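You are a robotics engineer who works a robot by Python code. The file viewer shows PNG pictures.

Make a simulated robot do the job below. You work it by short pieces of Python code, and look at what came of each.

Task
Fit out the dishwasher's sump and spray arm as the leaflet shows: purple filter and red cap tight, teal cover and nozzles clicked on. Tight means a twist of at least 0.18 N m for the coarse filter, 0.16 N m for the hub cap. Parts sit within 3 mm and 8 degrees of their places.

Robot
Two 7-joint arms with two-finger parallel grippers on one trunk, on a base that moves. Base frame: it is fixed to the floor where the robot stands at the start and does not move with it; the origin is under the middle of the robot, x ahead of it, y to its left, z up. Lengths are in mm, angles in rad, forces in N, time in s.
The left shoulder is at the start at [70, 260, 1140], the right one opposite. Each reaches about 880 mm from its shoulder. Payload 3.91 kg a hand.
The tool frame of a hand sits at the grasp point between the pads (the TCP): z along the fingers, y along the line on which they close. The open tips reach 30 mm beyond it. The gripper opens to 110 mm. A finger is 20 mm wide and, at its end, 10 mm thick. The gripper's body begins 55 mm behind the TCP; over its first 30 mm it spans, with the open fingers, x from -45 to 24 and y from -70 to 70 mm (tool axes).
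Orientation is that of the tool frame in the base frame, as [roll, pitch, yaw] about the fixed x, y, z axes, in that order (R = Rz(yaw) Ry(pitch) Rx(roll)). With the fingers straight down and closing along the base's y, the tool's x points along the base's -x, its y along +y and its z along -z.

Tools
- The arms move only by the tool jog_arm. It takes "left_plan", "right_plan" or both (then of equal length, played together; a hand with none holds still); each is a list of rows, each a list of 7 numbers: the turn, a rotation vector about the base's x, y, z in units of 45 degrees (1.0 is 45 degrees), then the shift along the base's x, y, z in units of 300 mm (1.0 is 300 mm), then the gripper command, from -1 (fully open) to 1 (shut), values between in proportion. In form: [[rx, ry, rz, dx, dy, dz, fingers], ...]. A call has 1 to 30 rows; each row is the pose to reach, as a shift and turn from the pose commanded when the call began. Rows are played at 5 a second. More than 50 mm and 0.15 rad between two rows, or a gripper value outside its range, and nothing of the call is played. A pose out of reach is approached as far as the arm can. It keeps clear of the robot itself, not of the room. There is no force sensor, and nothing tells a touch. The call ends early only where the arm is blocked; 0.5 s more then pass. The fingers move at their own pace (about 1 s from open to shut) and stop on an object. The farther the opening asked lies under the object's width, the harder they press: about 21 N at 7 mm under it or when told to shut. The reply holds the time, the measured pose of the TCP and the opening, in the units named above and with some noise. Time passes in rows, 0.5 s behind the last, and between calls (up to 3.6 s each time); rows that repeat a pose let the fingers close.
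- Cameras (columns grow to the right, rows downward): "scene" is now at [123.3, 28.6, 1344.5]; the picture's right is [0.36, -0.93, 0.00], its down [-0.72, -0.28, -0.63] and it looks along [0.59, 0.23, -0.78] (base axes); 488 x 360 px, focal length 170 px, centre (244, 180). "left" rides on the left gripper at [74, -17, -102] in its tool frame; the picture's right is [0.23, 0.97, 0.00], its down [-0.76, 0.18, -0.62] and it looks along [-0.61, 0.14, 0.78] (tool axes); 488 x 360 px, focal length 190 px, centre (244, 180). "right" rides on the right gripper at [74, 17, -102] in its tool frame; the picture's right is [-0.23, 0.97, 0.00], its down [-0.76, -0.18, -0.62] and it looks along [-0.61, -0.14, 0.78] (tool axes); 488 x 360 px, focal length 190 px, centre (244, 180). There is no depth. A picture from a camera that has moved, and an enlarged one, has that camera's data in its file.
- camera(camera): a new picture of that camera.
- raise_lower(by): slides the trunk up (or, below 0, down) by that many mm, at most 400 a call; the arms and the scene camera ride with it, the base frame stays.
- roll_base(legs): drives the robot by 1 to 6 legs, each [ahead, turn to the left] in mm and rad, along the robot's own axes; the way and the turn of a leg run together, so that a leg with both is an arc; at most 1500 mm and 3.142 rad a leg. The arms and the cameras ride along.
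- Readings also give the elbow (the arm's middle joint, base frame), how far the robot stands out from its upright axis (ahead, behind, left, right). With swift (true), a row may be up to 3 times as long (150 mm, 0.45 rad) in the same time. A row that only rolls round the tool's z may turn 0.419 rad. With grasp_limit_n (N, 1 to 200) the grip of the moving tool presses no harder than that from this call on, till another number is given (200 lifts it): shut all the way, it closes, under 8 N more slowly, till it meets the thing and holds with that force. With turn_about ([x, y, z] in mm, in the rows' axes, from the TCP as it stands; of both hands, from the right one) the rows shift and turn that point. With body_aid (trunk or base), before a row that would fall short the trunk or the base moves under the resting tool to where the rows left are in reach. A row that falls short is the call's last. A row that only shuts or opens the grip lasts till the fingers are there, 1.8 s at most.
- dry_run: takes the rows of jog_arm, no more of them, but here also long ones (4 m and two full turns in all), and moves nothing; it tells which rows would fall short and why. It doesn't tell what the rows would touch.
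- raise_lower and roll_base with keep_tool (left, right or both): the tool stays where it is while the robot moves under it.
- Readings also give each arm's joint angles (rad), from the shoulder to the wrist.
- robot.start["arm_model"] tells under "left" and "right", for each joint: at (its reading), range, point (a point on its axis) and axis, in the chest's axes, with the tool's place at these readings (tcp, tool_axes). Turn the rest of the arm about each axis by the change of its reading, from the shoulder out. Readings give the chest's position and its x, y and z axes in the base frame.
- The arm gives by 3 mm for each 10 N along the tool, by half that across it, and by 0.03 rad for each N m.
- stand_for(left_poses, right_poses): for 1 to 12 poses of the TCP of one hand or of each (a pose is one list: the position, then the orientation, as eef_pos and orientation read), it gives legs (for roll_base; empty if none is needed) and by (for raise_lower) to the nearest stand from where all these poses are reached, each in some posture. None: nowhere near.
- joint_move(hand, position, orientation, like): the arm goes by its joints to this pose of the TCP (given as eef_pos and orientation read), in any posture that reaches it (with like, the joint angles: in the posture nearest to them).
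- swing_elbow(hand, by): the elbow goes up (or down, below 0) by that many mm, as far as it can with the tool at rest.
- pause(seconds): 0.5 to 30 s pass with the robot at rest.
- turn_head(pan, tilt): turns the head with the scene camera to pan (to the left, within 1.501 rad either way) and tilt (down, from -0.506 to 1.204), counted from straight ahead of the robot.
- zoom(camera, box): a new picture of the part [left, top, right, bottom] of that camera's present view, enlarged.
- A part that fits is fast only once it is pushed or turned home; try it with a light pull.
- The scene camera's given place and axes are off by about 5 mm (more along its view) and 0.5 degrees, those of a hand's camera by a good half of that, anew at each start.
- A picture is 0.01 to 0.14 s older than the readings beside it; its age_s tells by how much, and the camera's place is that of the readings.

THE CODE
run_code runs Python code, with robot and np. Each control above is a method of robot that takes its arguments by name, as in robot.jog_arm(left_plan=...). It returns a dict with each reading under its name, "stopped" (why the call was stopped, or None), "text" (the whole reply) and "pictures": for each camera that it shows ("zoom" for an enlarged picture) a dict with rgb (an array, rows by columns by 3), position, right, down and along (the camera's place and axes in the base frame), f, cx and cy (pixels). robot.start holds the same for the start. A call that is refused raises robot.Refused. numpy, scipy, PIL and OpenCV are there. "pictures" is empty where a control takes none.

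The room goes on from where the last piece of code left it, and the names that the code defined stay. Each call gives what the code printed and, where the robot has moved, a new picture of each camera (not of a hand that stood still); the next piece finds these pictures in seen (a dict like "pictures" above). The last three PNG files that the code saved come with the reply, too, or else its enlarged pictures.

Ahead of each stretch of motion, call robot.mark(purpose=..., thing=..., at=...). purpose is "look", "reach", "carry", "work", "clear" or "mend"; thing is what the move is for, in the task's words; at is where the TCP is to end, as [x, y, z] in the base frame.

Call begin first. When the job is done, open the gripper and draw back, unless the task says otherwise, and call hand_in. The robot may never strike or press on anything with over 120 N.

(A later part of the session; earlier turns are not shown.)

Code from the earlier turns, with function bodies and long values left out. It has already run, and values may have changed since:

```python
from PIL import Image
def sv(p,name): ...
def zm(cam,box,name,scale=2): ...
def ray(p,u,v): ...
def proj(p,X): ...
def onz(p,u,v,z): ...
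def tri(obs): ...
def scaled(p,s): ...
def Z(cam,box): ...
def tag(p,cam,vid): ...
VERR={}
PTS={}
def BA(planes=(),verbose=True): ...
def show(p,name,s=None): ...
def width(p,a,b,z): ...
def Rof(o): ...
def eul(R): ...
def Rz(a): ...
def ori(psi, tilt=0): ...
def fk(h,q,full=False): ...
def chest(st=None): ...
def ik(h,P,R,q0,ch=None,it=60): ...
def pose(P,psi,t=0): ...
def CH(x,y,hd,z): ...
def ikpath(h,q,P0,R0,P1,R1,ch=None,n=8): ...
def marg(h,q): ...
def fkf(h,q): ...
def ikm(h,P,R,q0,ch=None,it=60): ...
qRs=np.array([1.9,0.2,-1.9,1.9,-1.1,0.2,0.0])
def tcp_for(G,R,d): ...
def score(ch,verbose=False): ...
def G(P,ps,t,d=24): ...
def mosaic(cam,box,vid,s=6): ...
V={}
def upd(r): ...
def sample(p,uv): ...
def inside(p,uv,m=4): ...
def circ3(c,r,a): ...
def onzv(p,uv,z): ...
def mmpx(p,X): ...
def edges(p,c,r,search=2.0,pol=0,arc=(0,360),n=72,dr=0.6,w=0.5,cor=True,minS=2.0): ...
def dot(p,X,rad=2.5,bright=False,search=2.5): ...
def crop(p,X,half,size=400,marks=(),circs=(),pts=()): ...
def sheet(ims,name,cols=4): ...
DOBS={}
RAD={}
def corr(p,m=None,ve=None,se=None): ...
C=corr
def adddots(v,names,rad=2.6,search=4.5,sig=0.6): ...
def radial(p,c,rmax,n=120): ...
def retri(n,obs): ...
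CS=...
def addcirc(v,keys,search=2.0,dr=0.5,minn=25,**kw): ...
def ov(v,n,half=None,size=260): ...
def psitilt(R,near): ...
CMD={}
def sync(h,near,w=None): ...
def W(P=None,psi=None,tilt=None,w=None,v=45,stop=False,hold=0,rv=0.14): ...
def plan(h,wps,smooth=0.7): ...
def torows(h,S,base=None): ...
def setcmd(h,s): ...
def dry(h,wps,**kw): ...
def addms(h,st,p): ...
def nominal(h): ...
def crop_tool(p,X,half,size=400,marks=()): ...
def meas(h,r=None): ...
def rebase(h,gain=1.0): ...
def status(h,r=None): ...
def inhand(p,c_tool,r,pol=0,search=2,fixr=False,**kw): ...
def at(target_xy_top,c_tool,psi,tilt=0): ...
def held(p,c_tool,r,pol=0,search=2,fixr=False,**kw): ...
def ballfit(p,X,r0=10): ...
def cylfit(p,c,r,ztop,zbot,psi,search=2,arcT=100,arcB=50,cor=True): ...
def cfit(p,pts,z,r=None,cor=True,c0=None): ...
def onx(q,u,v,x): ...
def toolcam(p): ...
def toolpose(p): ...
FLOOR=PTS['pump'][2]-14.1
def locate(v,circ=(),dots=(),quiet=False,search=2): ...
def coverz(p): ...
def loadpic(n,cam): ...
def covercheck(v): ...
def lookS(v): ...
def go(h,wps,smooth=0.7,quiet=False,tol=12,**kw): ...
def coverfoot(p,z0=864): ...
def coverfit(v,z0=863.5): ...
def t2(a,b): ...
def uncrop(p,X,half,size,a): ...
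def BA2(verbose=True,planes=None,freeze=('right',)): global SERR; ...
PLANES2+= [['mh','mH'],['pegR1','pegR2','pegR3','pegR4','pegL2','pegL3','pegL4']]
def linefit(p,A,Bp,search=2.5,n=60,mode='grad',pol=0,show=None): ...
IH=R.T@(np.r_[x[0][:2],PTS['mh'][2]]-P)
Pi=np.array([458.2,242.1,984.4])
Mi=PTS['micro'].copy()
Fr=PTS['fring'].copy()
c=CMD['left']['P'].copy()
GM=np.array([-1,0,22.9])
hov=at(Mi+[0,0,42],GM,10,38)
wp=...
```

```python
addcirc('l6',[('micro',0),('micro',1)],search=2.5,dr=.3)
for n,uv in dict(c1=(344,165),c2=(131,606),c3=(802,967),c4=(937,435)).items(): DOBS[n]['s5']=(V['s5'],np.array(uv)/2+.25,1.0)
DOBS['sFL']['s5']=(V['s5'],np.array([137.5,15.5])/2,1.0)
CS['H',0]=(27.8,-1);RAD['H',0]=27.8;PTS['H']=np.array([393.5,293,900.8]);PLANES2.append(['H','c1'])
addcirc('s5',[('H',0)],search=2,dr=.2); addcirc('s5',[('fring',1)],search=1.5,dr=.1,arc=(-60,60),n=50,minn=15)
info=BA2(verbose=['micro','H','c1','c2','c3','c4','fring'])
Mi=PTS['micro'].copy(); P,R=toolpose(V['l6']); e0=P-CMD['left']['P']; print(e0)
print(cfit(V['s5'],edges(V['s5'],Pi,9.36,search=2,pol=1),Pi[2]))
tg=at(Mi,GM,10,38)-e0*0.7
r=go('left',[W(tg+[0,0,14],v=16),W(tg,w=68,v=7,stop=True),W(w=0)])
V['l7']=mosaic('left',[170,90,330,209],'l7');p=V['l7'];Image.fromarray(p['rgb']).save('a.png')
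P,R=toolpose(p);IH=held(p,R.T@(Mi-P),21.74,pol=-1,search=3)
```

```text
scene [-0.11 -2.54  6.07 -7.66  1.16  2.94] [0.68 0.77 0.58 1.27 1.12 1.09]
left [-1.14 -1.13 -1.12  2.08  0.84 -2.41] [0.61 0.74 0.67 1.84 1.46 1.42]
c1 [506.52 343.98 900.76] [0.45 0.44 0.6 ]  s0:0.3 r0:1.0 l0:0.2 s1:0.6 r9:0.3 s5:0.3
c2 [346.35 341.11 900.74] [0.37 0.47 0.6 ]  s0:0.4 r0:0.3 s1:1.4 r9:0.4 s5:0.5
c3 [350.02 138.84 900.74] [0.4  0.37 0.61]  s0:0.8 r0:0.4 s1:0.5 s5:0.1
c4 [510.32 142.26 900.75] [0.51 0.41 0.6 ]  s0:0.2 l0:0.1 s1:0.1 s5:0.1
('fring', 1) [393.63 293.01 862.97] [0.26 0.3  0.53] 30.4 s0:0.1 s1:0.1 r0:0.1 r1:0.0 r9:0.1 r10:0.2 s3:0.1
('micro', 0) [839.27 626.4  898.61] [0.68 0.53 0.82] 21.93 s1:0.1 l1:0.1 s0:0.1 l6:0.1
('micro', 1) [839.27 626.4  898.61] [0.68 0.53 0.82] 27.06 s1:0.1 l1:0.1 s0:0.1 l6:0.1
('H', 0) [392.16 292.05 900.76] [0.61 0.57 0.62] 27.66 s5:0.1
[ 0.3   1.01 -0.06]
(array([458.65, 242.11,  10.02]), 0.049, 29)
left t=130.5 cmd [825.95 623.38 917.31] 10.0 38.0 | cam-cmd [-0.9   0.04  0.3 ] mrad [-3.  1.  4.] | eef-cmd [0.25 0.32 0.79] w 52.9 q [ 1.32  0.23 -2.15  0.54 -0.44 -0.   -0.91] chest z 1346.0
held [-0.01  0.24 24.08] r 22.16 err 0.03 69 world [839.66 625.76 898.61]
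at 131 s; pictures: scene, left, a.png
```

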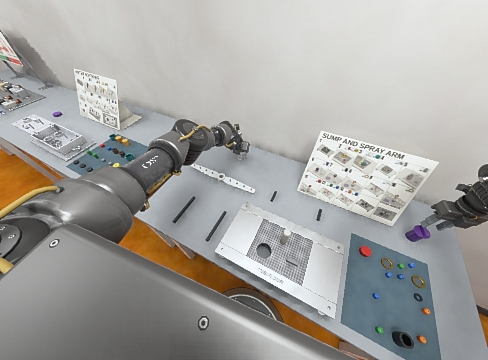

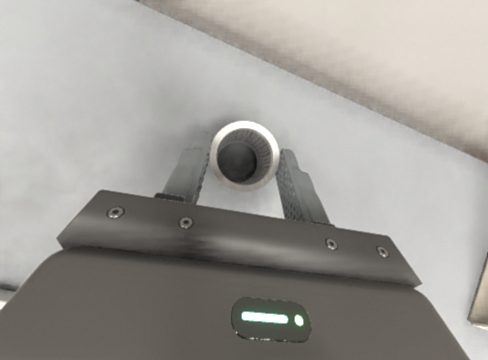

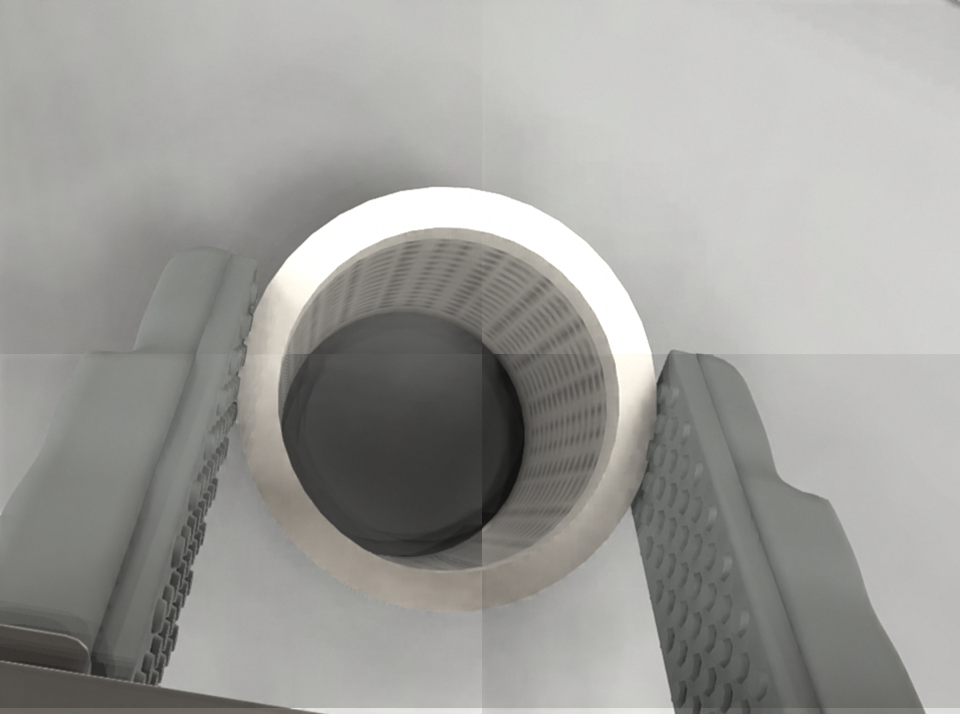

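```python
IH=IH+1.2*ori(10,38).T@np.array([0,0,1.]); print(IH)
c=CMD['left']['P'].copy(); Ft=np.array([393.0,292.6])
hov=at([Ft[0],Ft[1],900.8+60+12],IH,-90,38)
wp=[W(c+[0,0,40],v=22),W([720,570,1010],psi=-12),W([470,390,1022],psi=-75),W(hov+[3,12,20],psi=-90,v=35),W(hov,v=15,hold=1)]
if dry('left',wp):
    robot.mark(purpose='carry',thing='fine (micro) filter',at=[float(hov[0]),float(hov[1]),float(hov[2]-58)])
    r=go('left',wp)
    V['l8']=mosaic('left',[90,20,410,209],'l8');Image.fromarray(V['l8']['rgb']).save('a.png')
    V['s6']=mosaic('scene',[235,205,325,295],'s6');Image.fromarray(V['s6']['rgb']).resize((1080,1080),Image.LANCZOS).save('b.png')
```

```text
[ 0.73  0.24 23.13]
20 rows: every row is in reach
left t=134.9 cmd [393.24 307.41 990.58] -90.0 38.0 | cam-cmd [ 0.38 -1.1   0.72] mrad [ 5. -1. -0.] | eef-cmd [ 0.06 -1.81 -0.58] w 52.9 q [ 1.48  0.49 -2.12  2.25 -0.43 -0.34 -1.85] chest z 1345.9
at 135 s; pictures: scene, left, a.png, b.png
```

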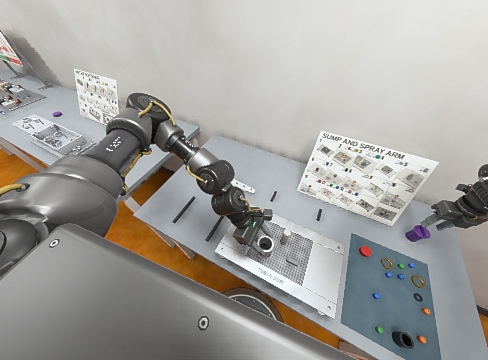

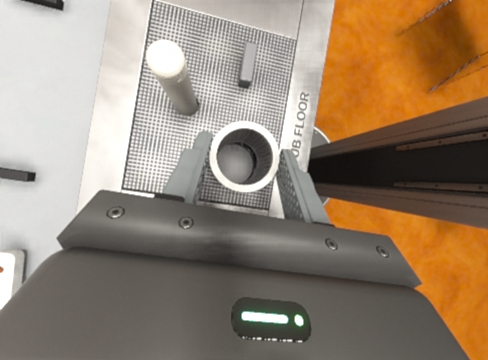

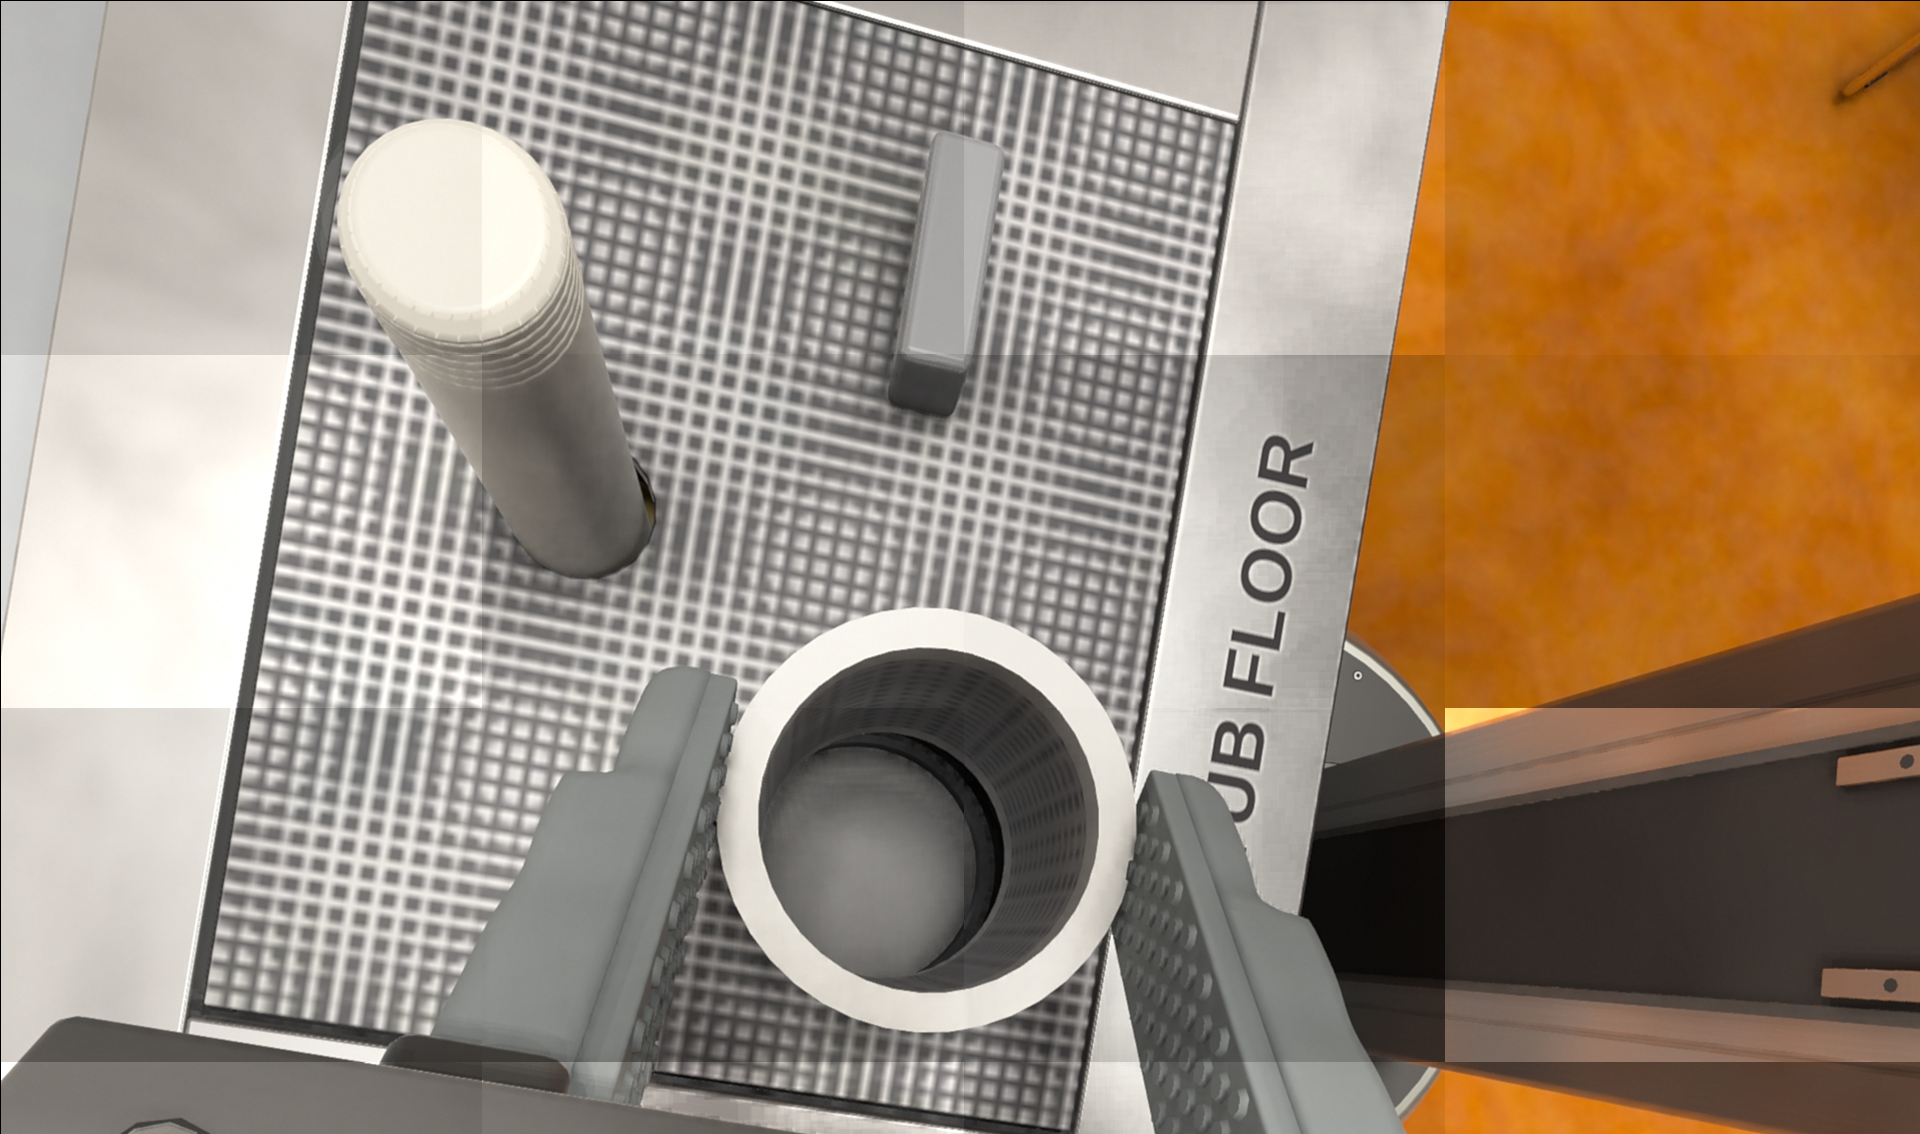

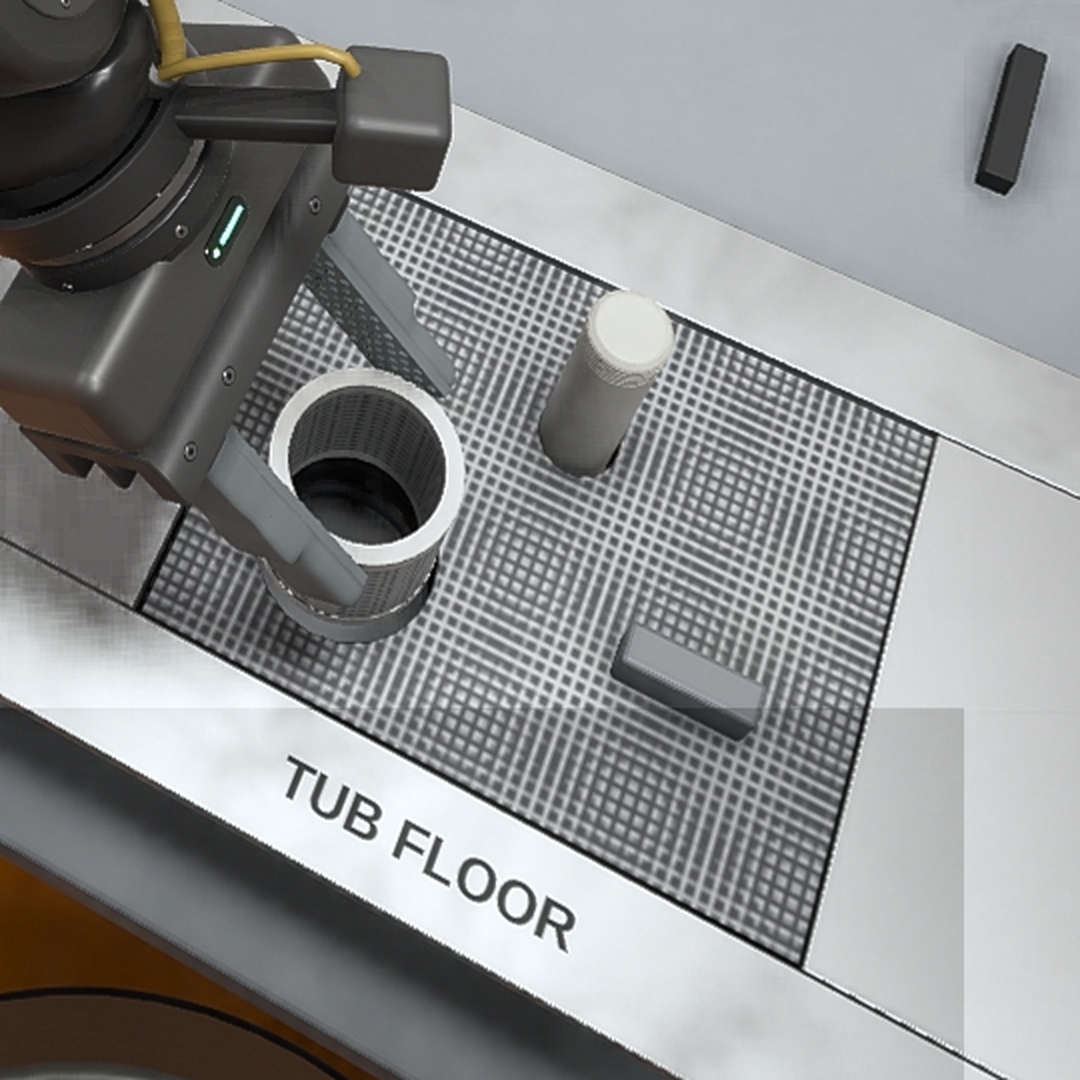

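```python
p=V['l8'];P,R=toolpose(p);zs=900.5
q=C(p)
for nm,uv in dict(scrNR=(1235,125),scrFL=(205,1005),scrNL=(1071,1131),plateNR=(1240,121),plateFL=(187,1020)).items(): print(nm,onz(q,*uv,zs))
top=P+R@IH; a=cfit(p,edges(p,top,22,search=2,pol=-1),top[2]); b=cfit(p,edges(p,top,27,search=2,pol=1),top[2]); print('top',a,b,top)
pts=edges(p,top-[0,0,60],22,search=2,pol=0,arc=(170,290)); bb=cfit(p,pts,top[2]-60,a[0][2],c0=top);print('foot',bb)
pts2=edges(p,[457.6,241.5,zs],12.8,search=2,pol=-1,arc=(60,220),dr=.1);print('small hole',cfit(p,pts2,zs,12.8,c0=Pi))
pts3=edges(p,Pi,9.36,search=2,pol=1,dr=.3);print('pipe top',cfit(p,pts3,Pi[2]))
pts4=edges(p,[Fr[0],Fr[1],FLOOR],27.7,search=2.5,pol=1,arc=(170,290));print('ring foot',cfit(p,pts4,FLOOR,27.7,c0=Fr))
print(linefit(p,[350,145,zs],[347.5,280,zs],search=1.5,pol=-1),linefit(p,[507.5,190,zs],[504.5,338,zs],search=1.5,pol=1))
print(linefit(p,[353,140.5,zs],[440,142.2,zs],search=1.5,pol=1),linefit(p,[350,338.5,zs],[420,340,zs],search=1.5,pol=-1))
sheet([crop(p,top-[0,0,60],45,800,pts=np.vstack([pts,pts4])),crop(p,Pi-[0,0,45],45,800,pts=np.vstack([pts2,pts3]))],'a.png',2)
```

```text
scrNR [350.4  137.09 900.5 ]
scrFL [505.98 340.41 900.5 ]
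scrNL [346.04 337.27 900.5 ]
plateNR [349.55 136.04 900.5 ]
plateFL [508.44 343.54 900.5 ]
top (array([393.57, 291.82,  21.95]), 0.022, 72) (array([393.56, 291.83,  27.03]), 0.03, 70) [393.39 291.6  973.44]
foot (array([393.32, 292.21,  21.95]), 0.023, 72)
small hole (array([457.91, 239.51,  12.8 ]), 0.107, 69)
pipe top (array([456.73, 241.49,   9.94]), 0.123, 28)
ring foot (array([393.5 , 291.14,  27.7 ]), 0.034, 69)
(array([350.12, 145.  , 900.5 ]), array([347.53, 280.  , 900.5 ]), 91.1, 0.07, 60) (array([508.95, 190.03, 900.5 ]), array([506.2 , 338.03, 900.5 ]), 91.07, 0.04, 60)
(array([352.99, 140.84, 900.5 ]), array([439.99, 142.67, 900.5 ]), 1.2, 0.1, 59) (array([350.03, 337.29, 900.5 ]), array([420.03, 338.74, 900.5 ]), 1.19, 0.04, 40)
at 135 s; pictures: a.png
```

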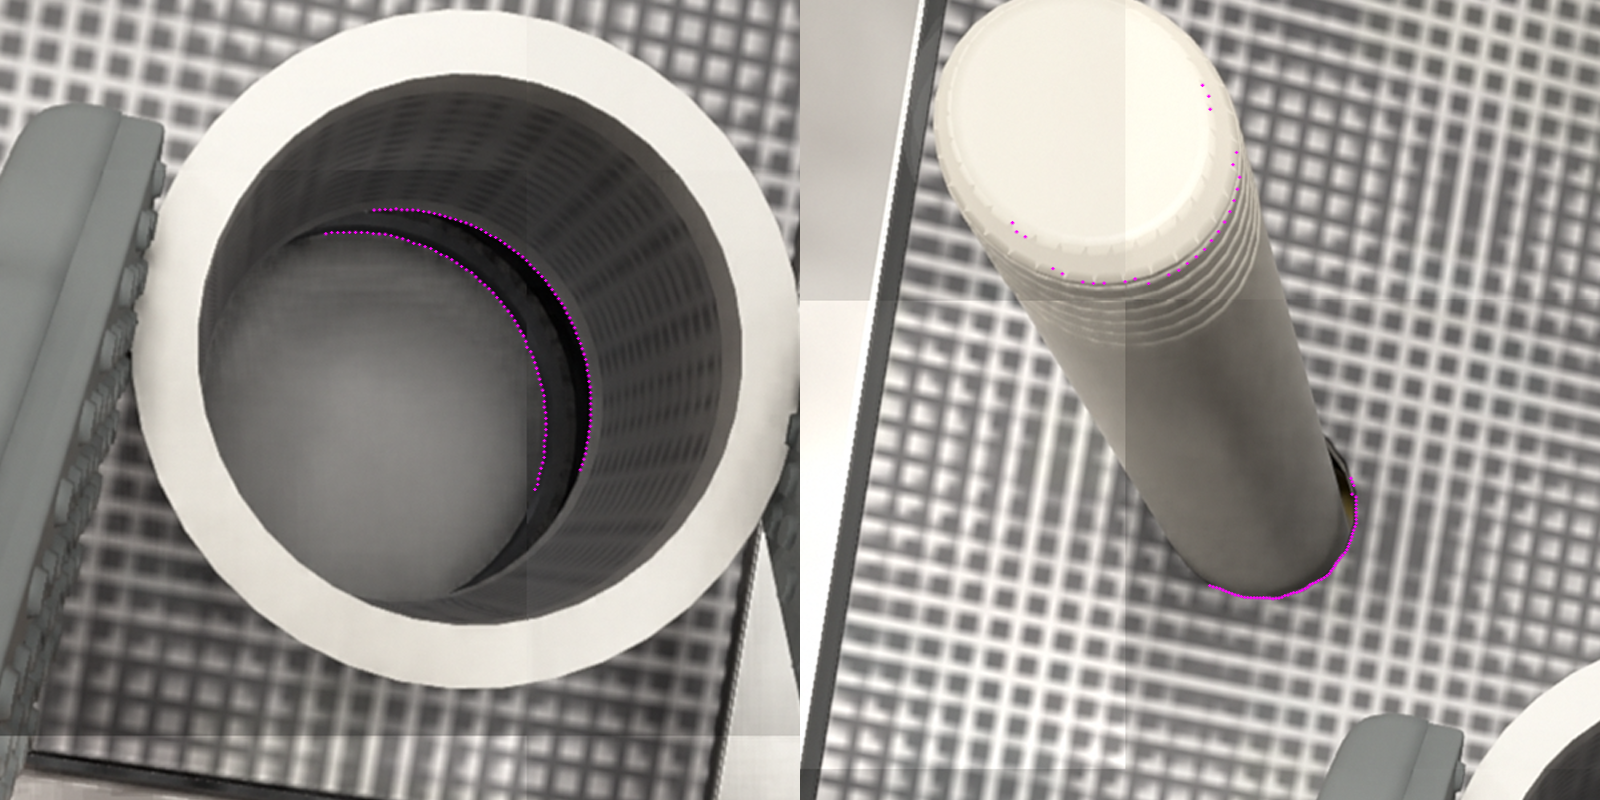

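```python
c=CMD['left']['P'].copy()+[-0.6,-1.3,0]
r=go('left',[W(c+[0,0,-9.5],v=4,hold=1)])
def microcheck(v):
    V[v]=mosaic('left',[170,95,300,209],v);p=V[v];P,R=toolpose(p);top=P+R@IH
    a=cfit(p,edges(p,top,22,search=2,pol=-1),top[2])
    pts=edges(p,top-[0,0,60],22,search=2,pol=0,arc=(170,290),dr=.1); bb=cfit(p,pts,top[2]-60,21.95,c0=top)
    pts4=edges(p,[393.5,291.5,FLOOR],27.7,search=2.5,pol=1,arc=(170,290),dr=.1);rf=cfit(p,pts4,FLOOR,27.7,c0=Fr)
    print('top',a,'foot',bb,top[2]-60,'ring',rf,'foot-ring',bb[0][:2]-rf[0][:2])
    Image.fromarray(crop(p,top-[0,0,60],45,800,pts=np.vstack([pts,pts4]))).save('a.png')
microcheck('l9')
```

```text
left t=136.3 cmd [392.64 306.11 981.08] -90.0 38.0 | cam-cmd [0.95 0.32 0.41] mrad [ 7. -2.  0.] | eef-cmd [0.66 0.29 0.52] w 52.9 q [ 1.45  0.49 -2.13  2.23 -0.42 -0.34 -1.87] chest z 1345.8
top (array([393.58, 291.99,  21.94]), 0.026, 72) foot (array([393.33, 292.46,  21.95]), 0.023, 72) 903.6046139080772 ring (array([393.55, 291.29,  27.7 ]), 0.035, 72) foot-ring [-0.21  1.18]
at 136 s; pictures: scene, left, a.png
```

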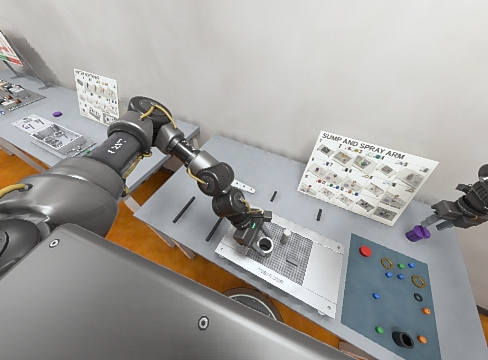

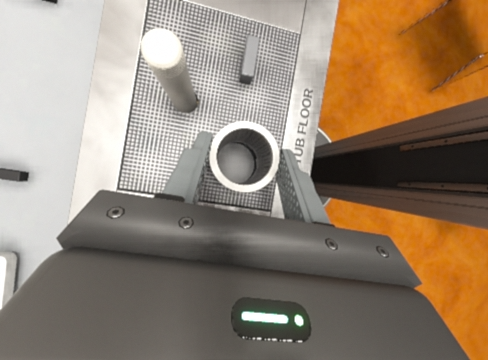

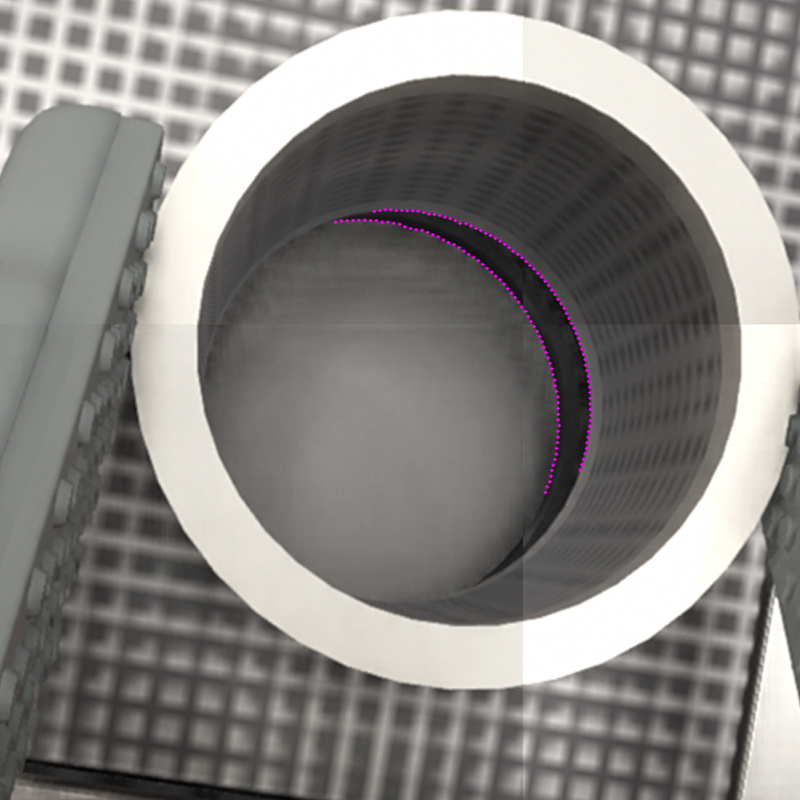

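```python
c=CMD['left']['P'].copy()+[-0.8,-1.5,0]
r=go('left',[W(c+[0,0,-0.5],v=1.8),W(c+[0,0,-9],v=2.5)])
microcheck('l10')
```

```text
left t=138.0 cmd [391.84 304.61 972.08] -90.0 38.0 | cam-cmd [ 1.32 -0.45  0.7 ] mrad [ 5. -2.  1.] | eef-cmd [ 0.26 -0.41  0.52] w 52.9 q [ 1.43  0.48 -2.13  2.22 -0.41 -0.35 -1.89] chest z 1345.8
top (array([393.2 , 289.68,  21.94]), 0.023, 72) foot (array([393.01, 290.06,  21.95]), 0.023, 72) 894.9290926632721 ring (array([394.22, 290.57,  27.7 ]), 0.04, 68) foot-ring [-1.21 -0.5 ]
at 138 s; pictures: scene, left, a.png
```

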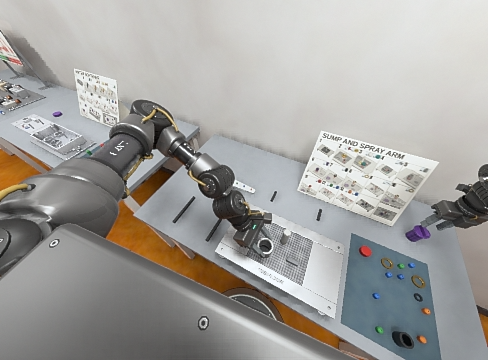

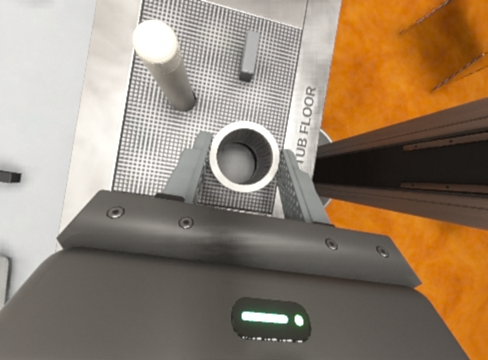

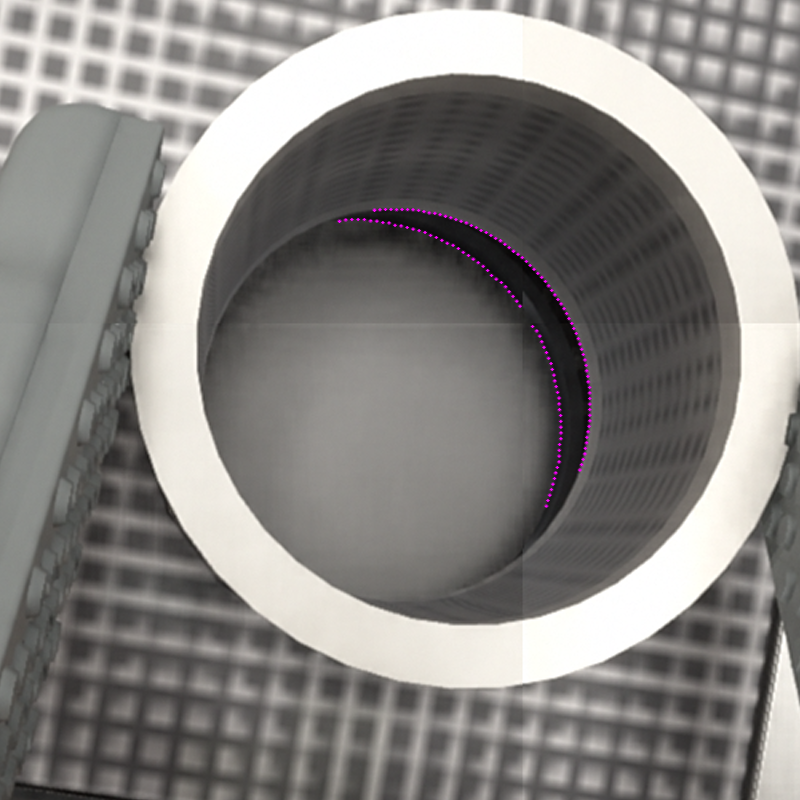

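```python
c=CMD['left']['P'].copy()+[1.1,0.4,0]
r=go('left',[W(c+[0,0,-26],v=9),W(c+[0,0,-40.6],v=3)])
V['l11']=mosaic('left',[170,95,330,209],'l11');p=V['l11'];P,R=toolpose(p);print(P+R@IH);held(p,IH,21.95,pol=-1)
Image.fromarray(p['rgb']).save('a.png')
zm('scene',[240,225,295,270],'b.png')
```

```text
left t=140.3 cmd [392.94 305.01 931.48] -90.0 38.0 | cam-cmd [0.35 0.99 0.98] mrad [ 1. -5.  2.] | eef-cmd [0.36 0.89 1.52] w 52.9 q [ 1.34  0.48 -2.15  2.13 -0.36 -0.34 -2.  ] chest z 1345.1
[393.17 291.21 914.66]
held [ 0.54  0.01 22.99] r 21.95 err 0.02 72 world [393.39 291.45 914.66]
at 140 s; pictures: scene, left, a.png, b.png
```

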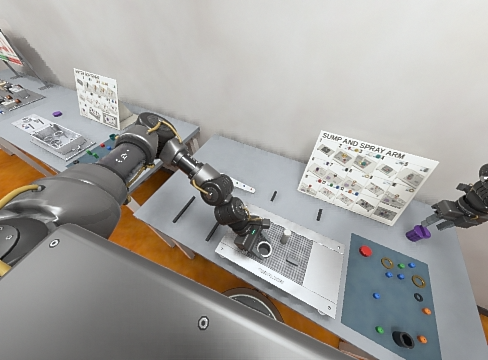

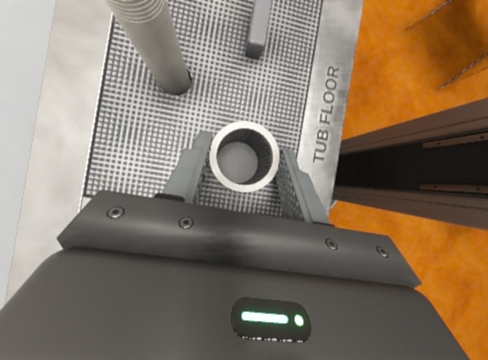

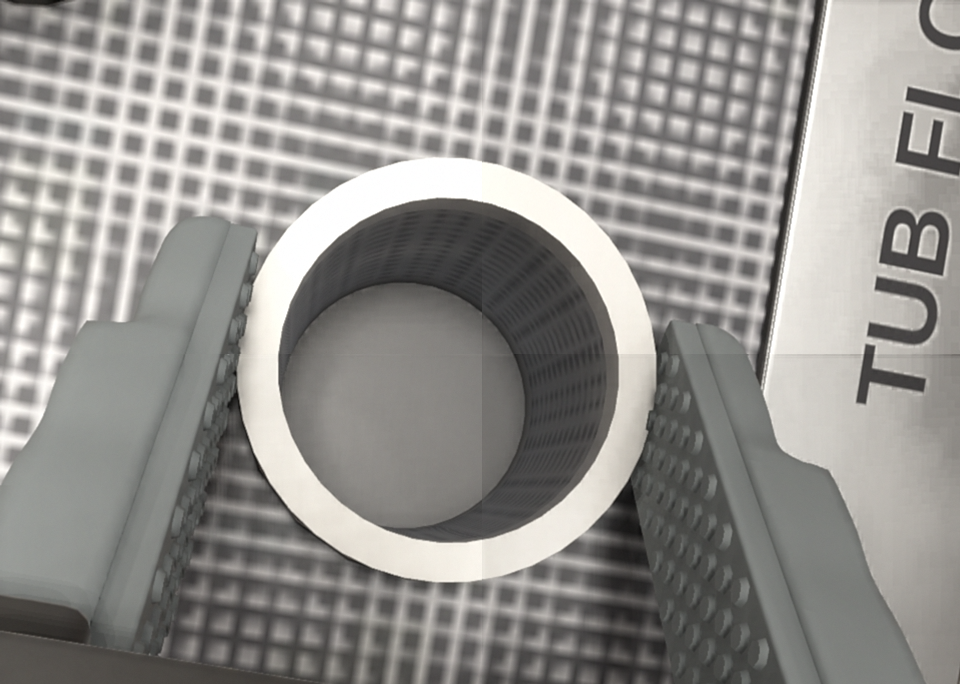

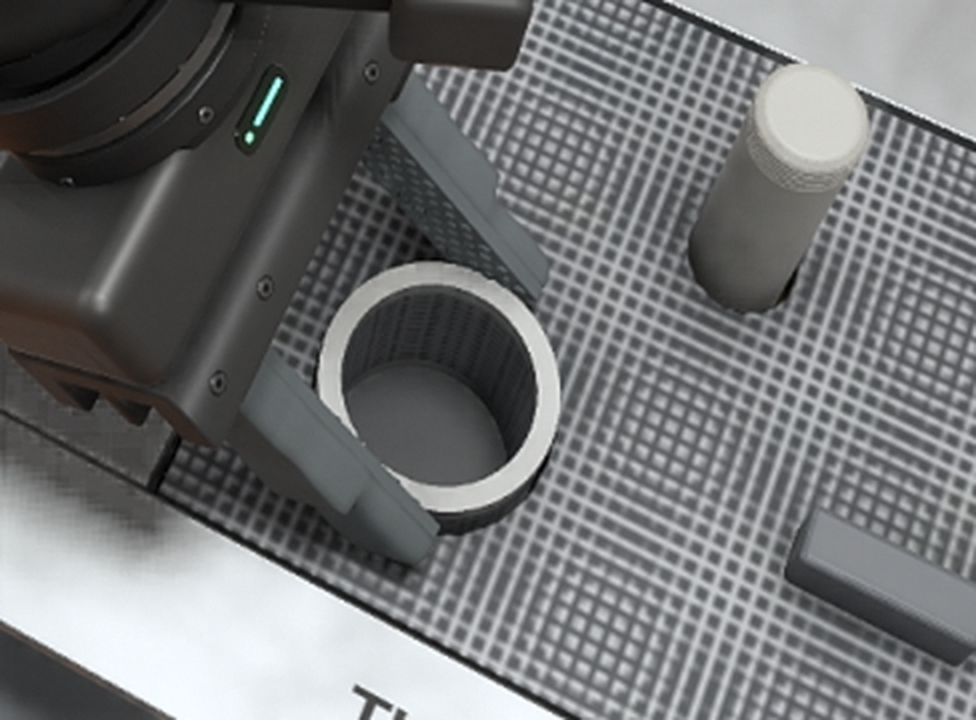

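```python
robot.mark(purpose='clear',thing='fine (micro) filter',at=[393,350,1000])
c=CMD['left']['P'].copy()
r=go('left',[W(w=66)],quiet=True)
Hb=PTS['hub'].copy(); hov=np.array([Hb[0],Hb[1],940.]); zt_=ori(-90,38)[:,2]
wp=[W(c+[0,3,18],v=15),W(c-zt_*70+[5,0,12],v=35),W([560,540,990],tilt=10,w=60),W(hov+[-10,-10,25],tilt=0,psi=-89.8,w=58),W(hov,v=20)]
if dry('left',wp):
    robot.mark(purpose='reach',thing='spray arm',at=[float(x) for x in hov])
    r=go('left',wp)
    V['l12']=mosaic('left',[120,0,360,200],'l12');Image.fromarray(V['l12']['rgb']).save('a.png')
    V['s7']=mosaic('scene',[235,205,325,295],'s7');Image.fromarray(V['s7']['rgb']).resize((1080,1080),Image.LANCZOS).save('b.png')
    V['r34']=mosaic('right',[190,70,300,180],'r34');Image.fromarray(V['r34']['rgb']).save('c.png'); status('right')
```

```text
15 rows: every row is in reach
left t=144.5 cmd [640.27 642.34 940.  ] -89.8 0.0 | cam-cmd [-0.29 -0.09 -2.08] mrad [-2.  2.  1.] | eef-cmd [ 0.33  0.16 -2.6 ] w 59.0 q [ 1.57  0.47 -2.24  1.11 -0.95  0.28 -2.52] chest z 1344.0
right t=144.5 cmd [ 750.64 -224.8   972.  ] 14.0 0.0 | cam-cmd [1.28 4.89 1.05] mrad [ 4.  4. -3.] | eef-cmd [0.46 4.2  1.5 ] w 40.0 q [ 1.53  0.59 -2.24  0.65 -1.09  0.51 -1.49] chest z 1344.0
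at 145 s; pictures: scene, left, a.png, b.png, c.png
```

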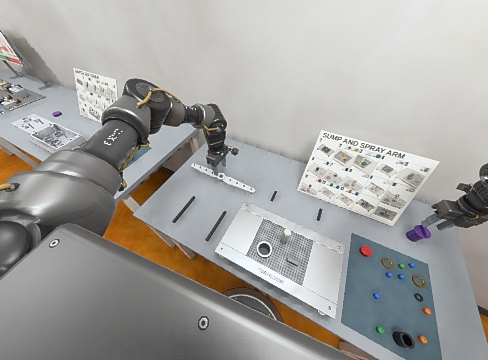

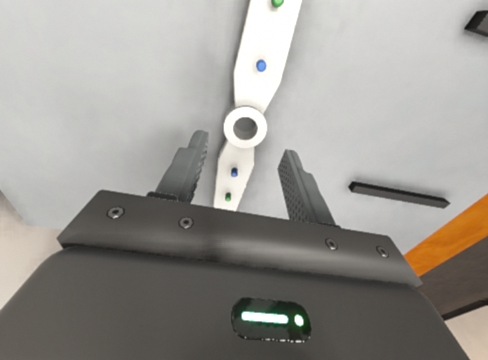

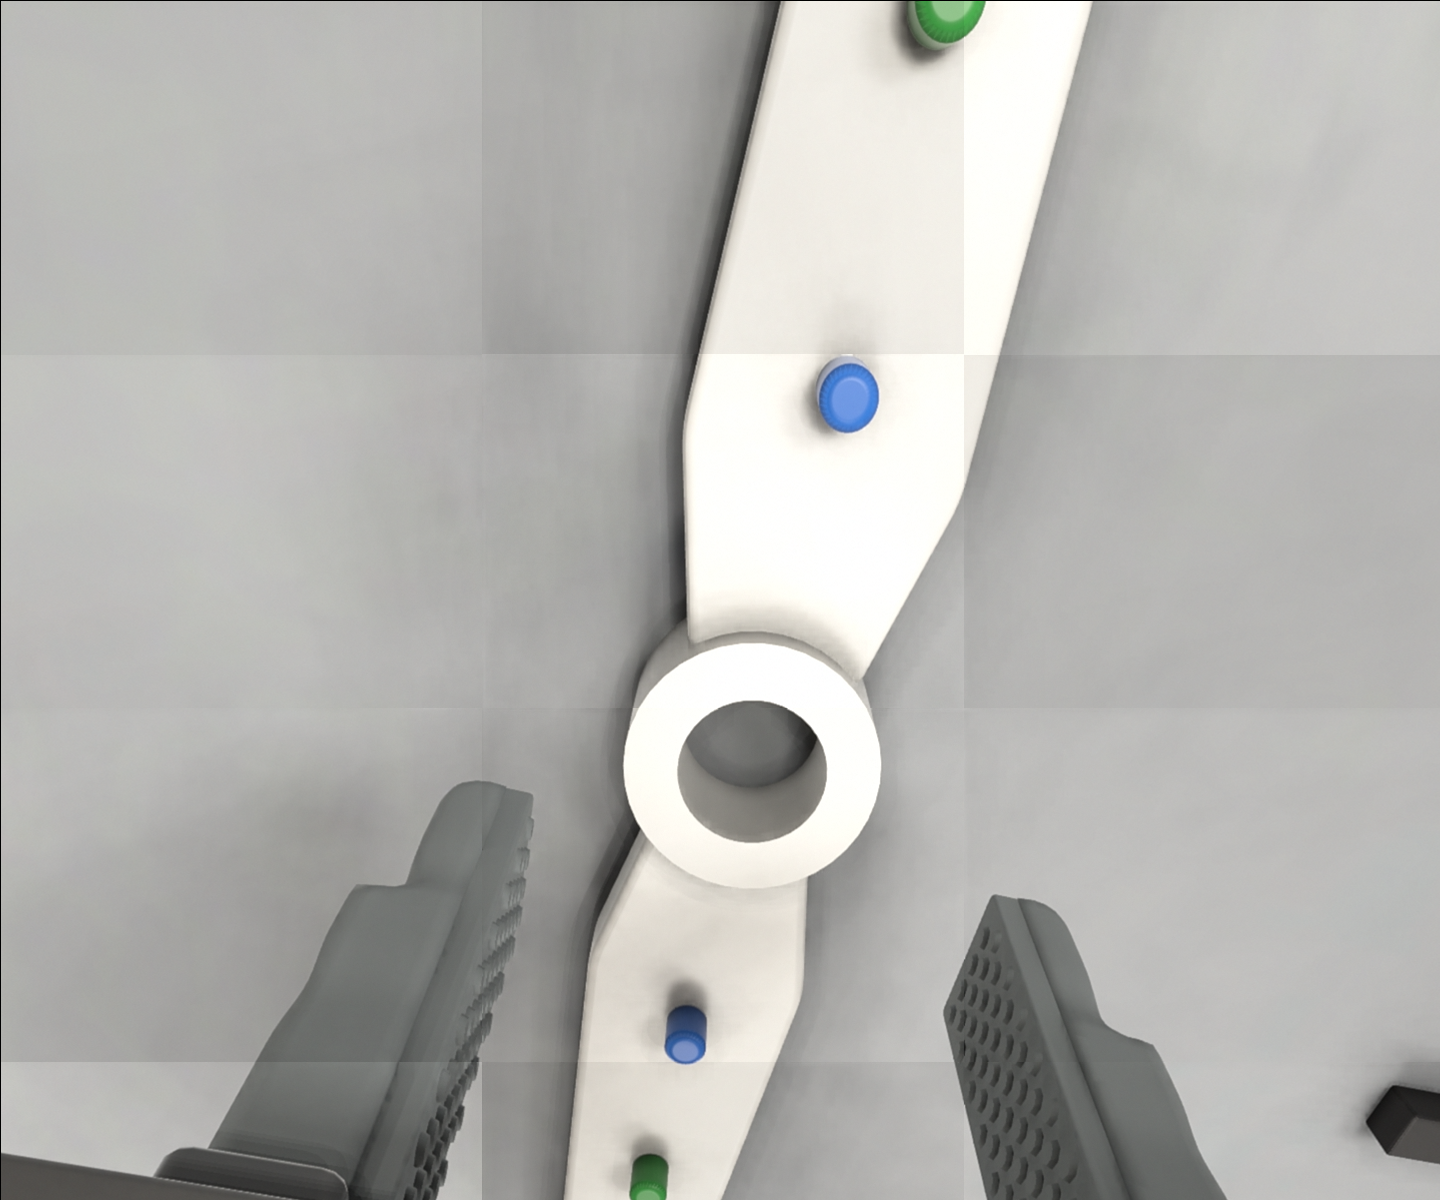

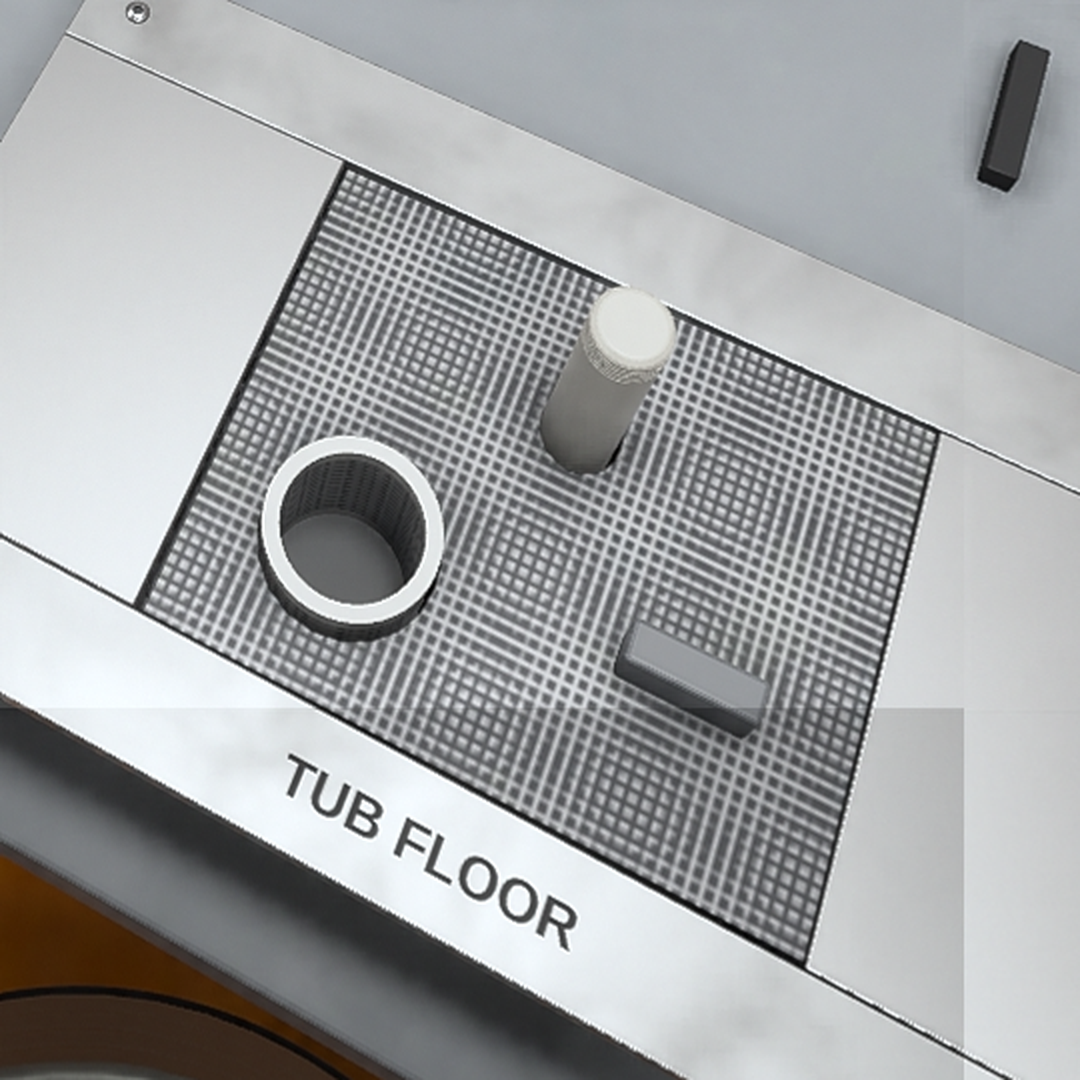

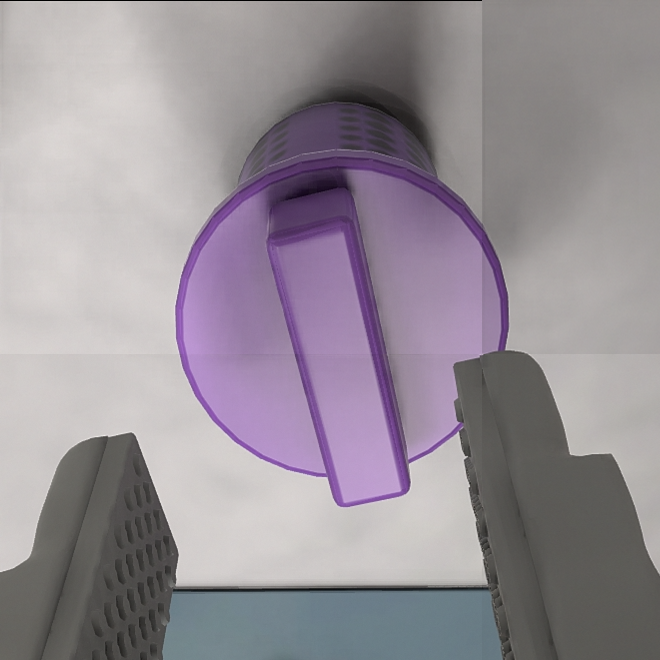

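```python
p=V['r34'];Pu=PTS['purp']
for zf in (896,898,900,902):
    o=[]
    for v in ('r34','s0','s1'):
        q=V[v]; ps=np.degrees(np.arctan2(*(C(q)['position']-Pu)[[1,0]]))
        pts=edges(q,[Pu[0],Pu[1],zf],27,search=2.5,dr=1.5,arc=(ps+60,ps+300),n=60); o.append(cfit(q,pts,zf)[0])
    print(zf,*o)
print([onz(C(p),*uv,914.6) for uv in ((268,241),(355,222),(409,492),(339,505))],[onz(C(p),*uv,900) for uv in ((271,205),(348,187))])
pts=edges(p,[Pu[0],Pu[1],838.5],21,search=2,dr=1,arc=(14-60,14+60));print('foot',cfit(p,pts,838.5))
sheet([crop(V[v],Pu+[0,0,-30],55,600,circs=[([Pu[0],Pu[1],899],27),([Pu[0],Pu[1],895],27),([Pu[0],Pu[1],838.5],21)]) for v in('s0','s1','r34')],'a.png',3)
for n,uv in dict(c1=(345,162),c2=(132,604),c3=(806,964),c4=(941,431)).items(): DOBS[n]['s7']=(V['s7'],np.array(uv)/2+.25,1.0)
CS['M',0]=(21.95,-1);CS['M',1]=(27.05,1);RAD['M',0]=21.95;RAD['M',1]=27.05;PTS['M']=np.array([393.4,292.3,914.5])
VERR['s7']=VERR['s5'].copy(); info=BA2(verbose=False)
for k in (0,1): print(cfit(V['s7'],edges(V['s7'],PTS['M'],RAD['M',k],pol=CS['M',k][1]),914.5))
```

```text
896 [ 750.48 -224.21   27.26] [ 753.46 -226.13   26.95] [ 752.37 -226.53   27.06]
898 [ 751.33 -224.18   26.96] [ 751.19 -225.06   26.92] [ 750.68 -225.04   26.95]
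900 [ 752.18 -224.13   26.65] [ 748.44 -224.     26.64] [ 748.83 -223.38   26.91]
902 [ 753.03 -224.09   26.35] [ 748.17 -223.54   25.45] [ 747.56 -222.2    26.6 ]
[array([ 771.5 , -213.16,  914.6 ]), array([ 774.28, -225.24,  914.6 ]), array([ 731.48, -235.33,  914.6 ]), array([ 728.88, -224.05,  914.6 ])] [array([ 771.84, -213.05,  900.  ]), array([ 774.6 , -224.49,  900.  ])]
foot (array([ 750.92, -224.15,   21.1 ]), 0.038, 70)
(array([392.83, 292.35,  21.77]), 0.042, 66)
(array([392.87, 292.26,  27.08]), 0.066, 61)
at 145 s; pictures: a.png
```

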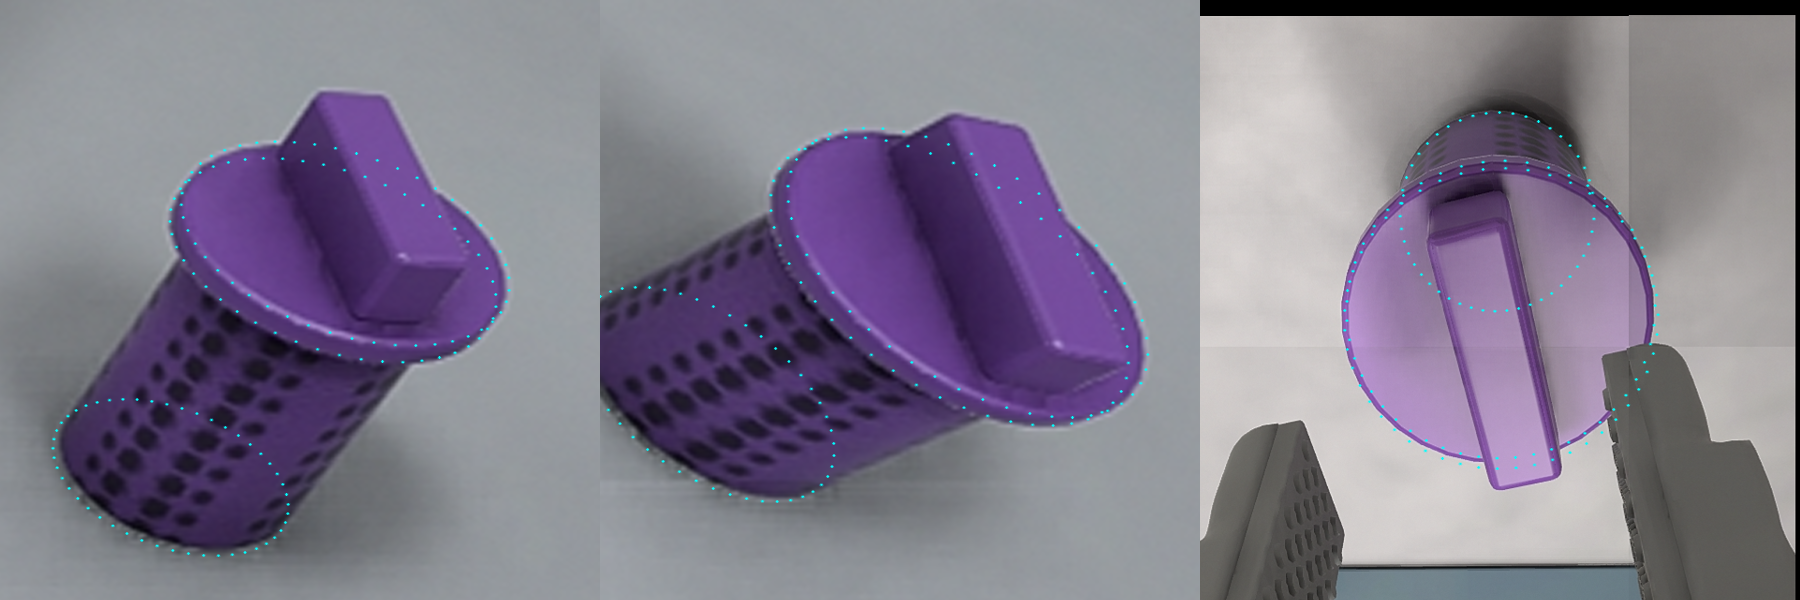

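```python
meas('right'); rebase('right',0.8)
robot.mark(purpose='reach',thing='purple coarse filter',at=[751.1,-224.3,932.5])
r=go('right',[W([751.1,-224.4,950],psi=13.8,w=30,v=14),W([751.1,-224.4,932.3],w=26,v=7,stop=True),W(w=0)])
V['r35']=mosaic('right',[170,70,320,200],'r35');p=V['r35'];P,R=toolpose(p)
pts=edges(p,[751.1,-224.3,898],26.95,search=2.5,dr=.2,arc=(14-70,14+70),n=40);pts2=edges(p,[751.1,-224.3,838.5],21.1,search=2.5,dr=.2,arc=(14-55,14+55),n=40)
print(cfit(p,pts,898,26.95,c0=Pu),cfit(p,pts2,838.5,21.1,c0=Pu),P)
Image.fromarray(crop(p,[751,-224,890],45,900,pts=np.vstack([pts,pts2]))).save('a.png')
```

```text
right t=146.7 cmd [ 751.1 -224.4  932.3] 13.8 0.0 | cam-cmd [-0.43 -2.96 -1.66] mrad [-2. -4.  8.] | eef-cmd [ 0.4 -2.6 -2.1] w 11.8 q [ 1.43  0.54 -2.28  0.52 -0.99  0.58 -1.49] chest z 1344.0
(array([ 751.  , -226.79,   26.95]), 0.031, 37) (array([ 750.45, -226.94,   21.1 ]), 0.033, 40) [ 750.67 -227.36  930.64]
at 147 s; pictures: scene, right, a.png
```

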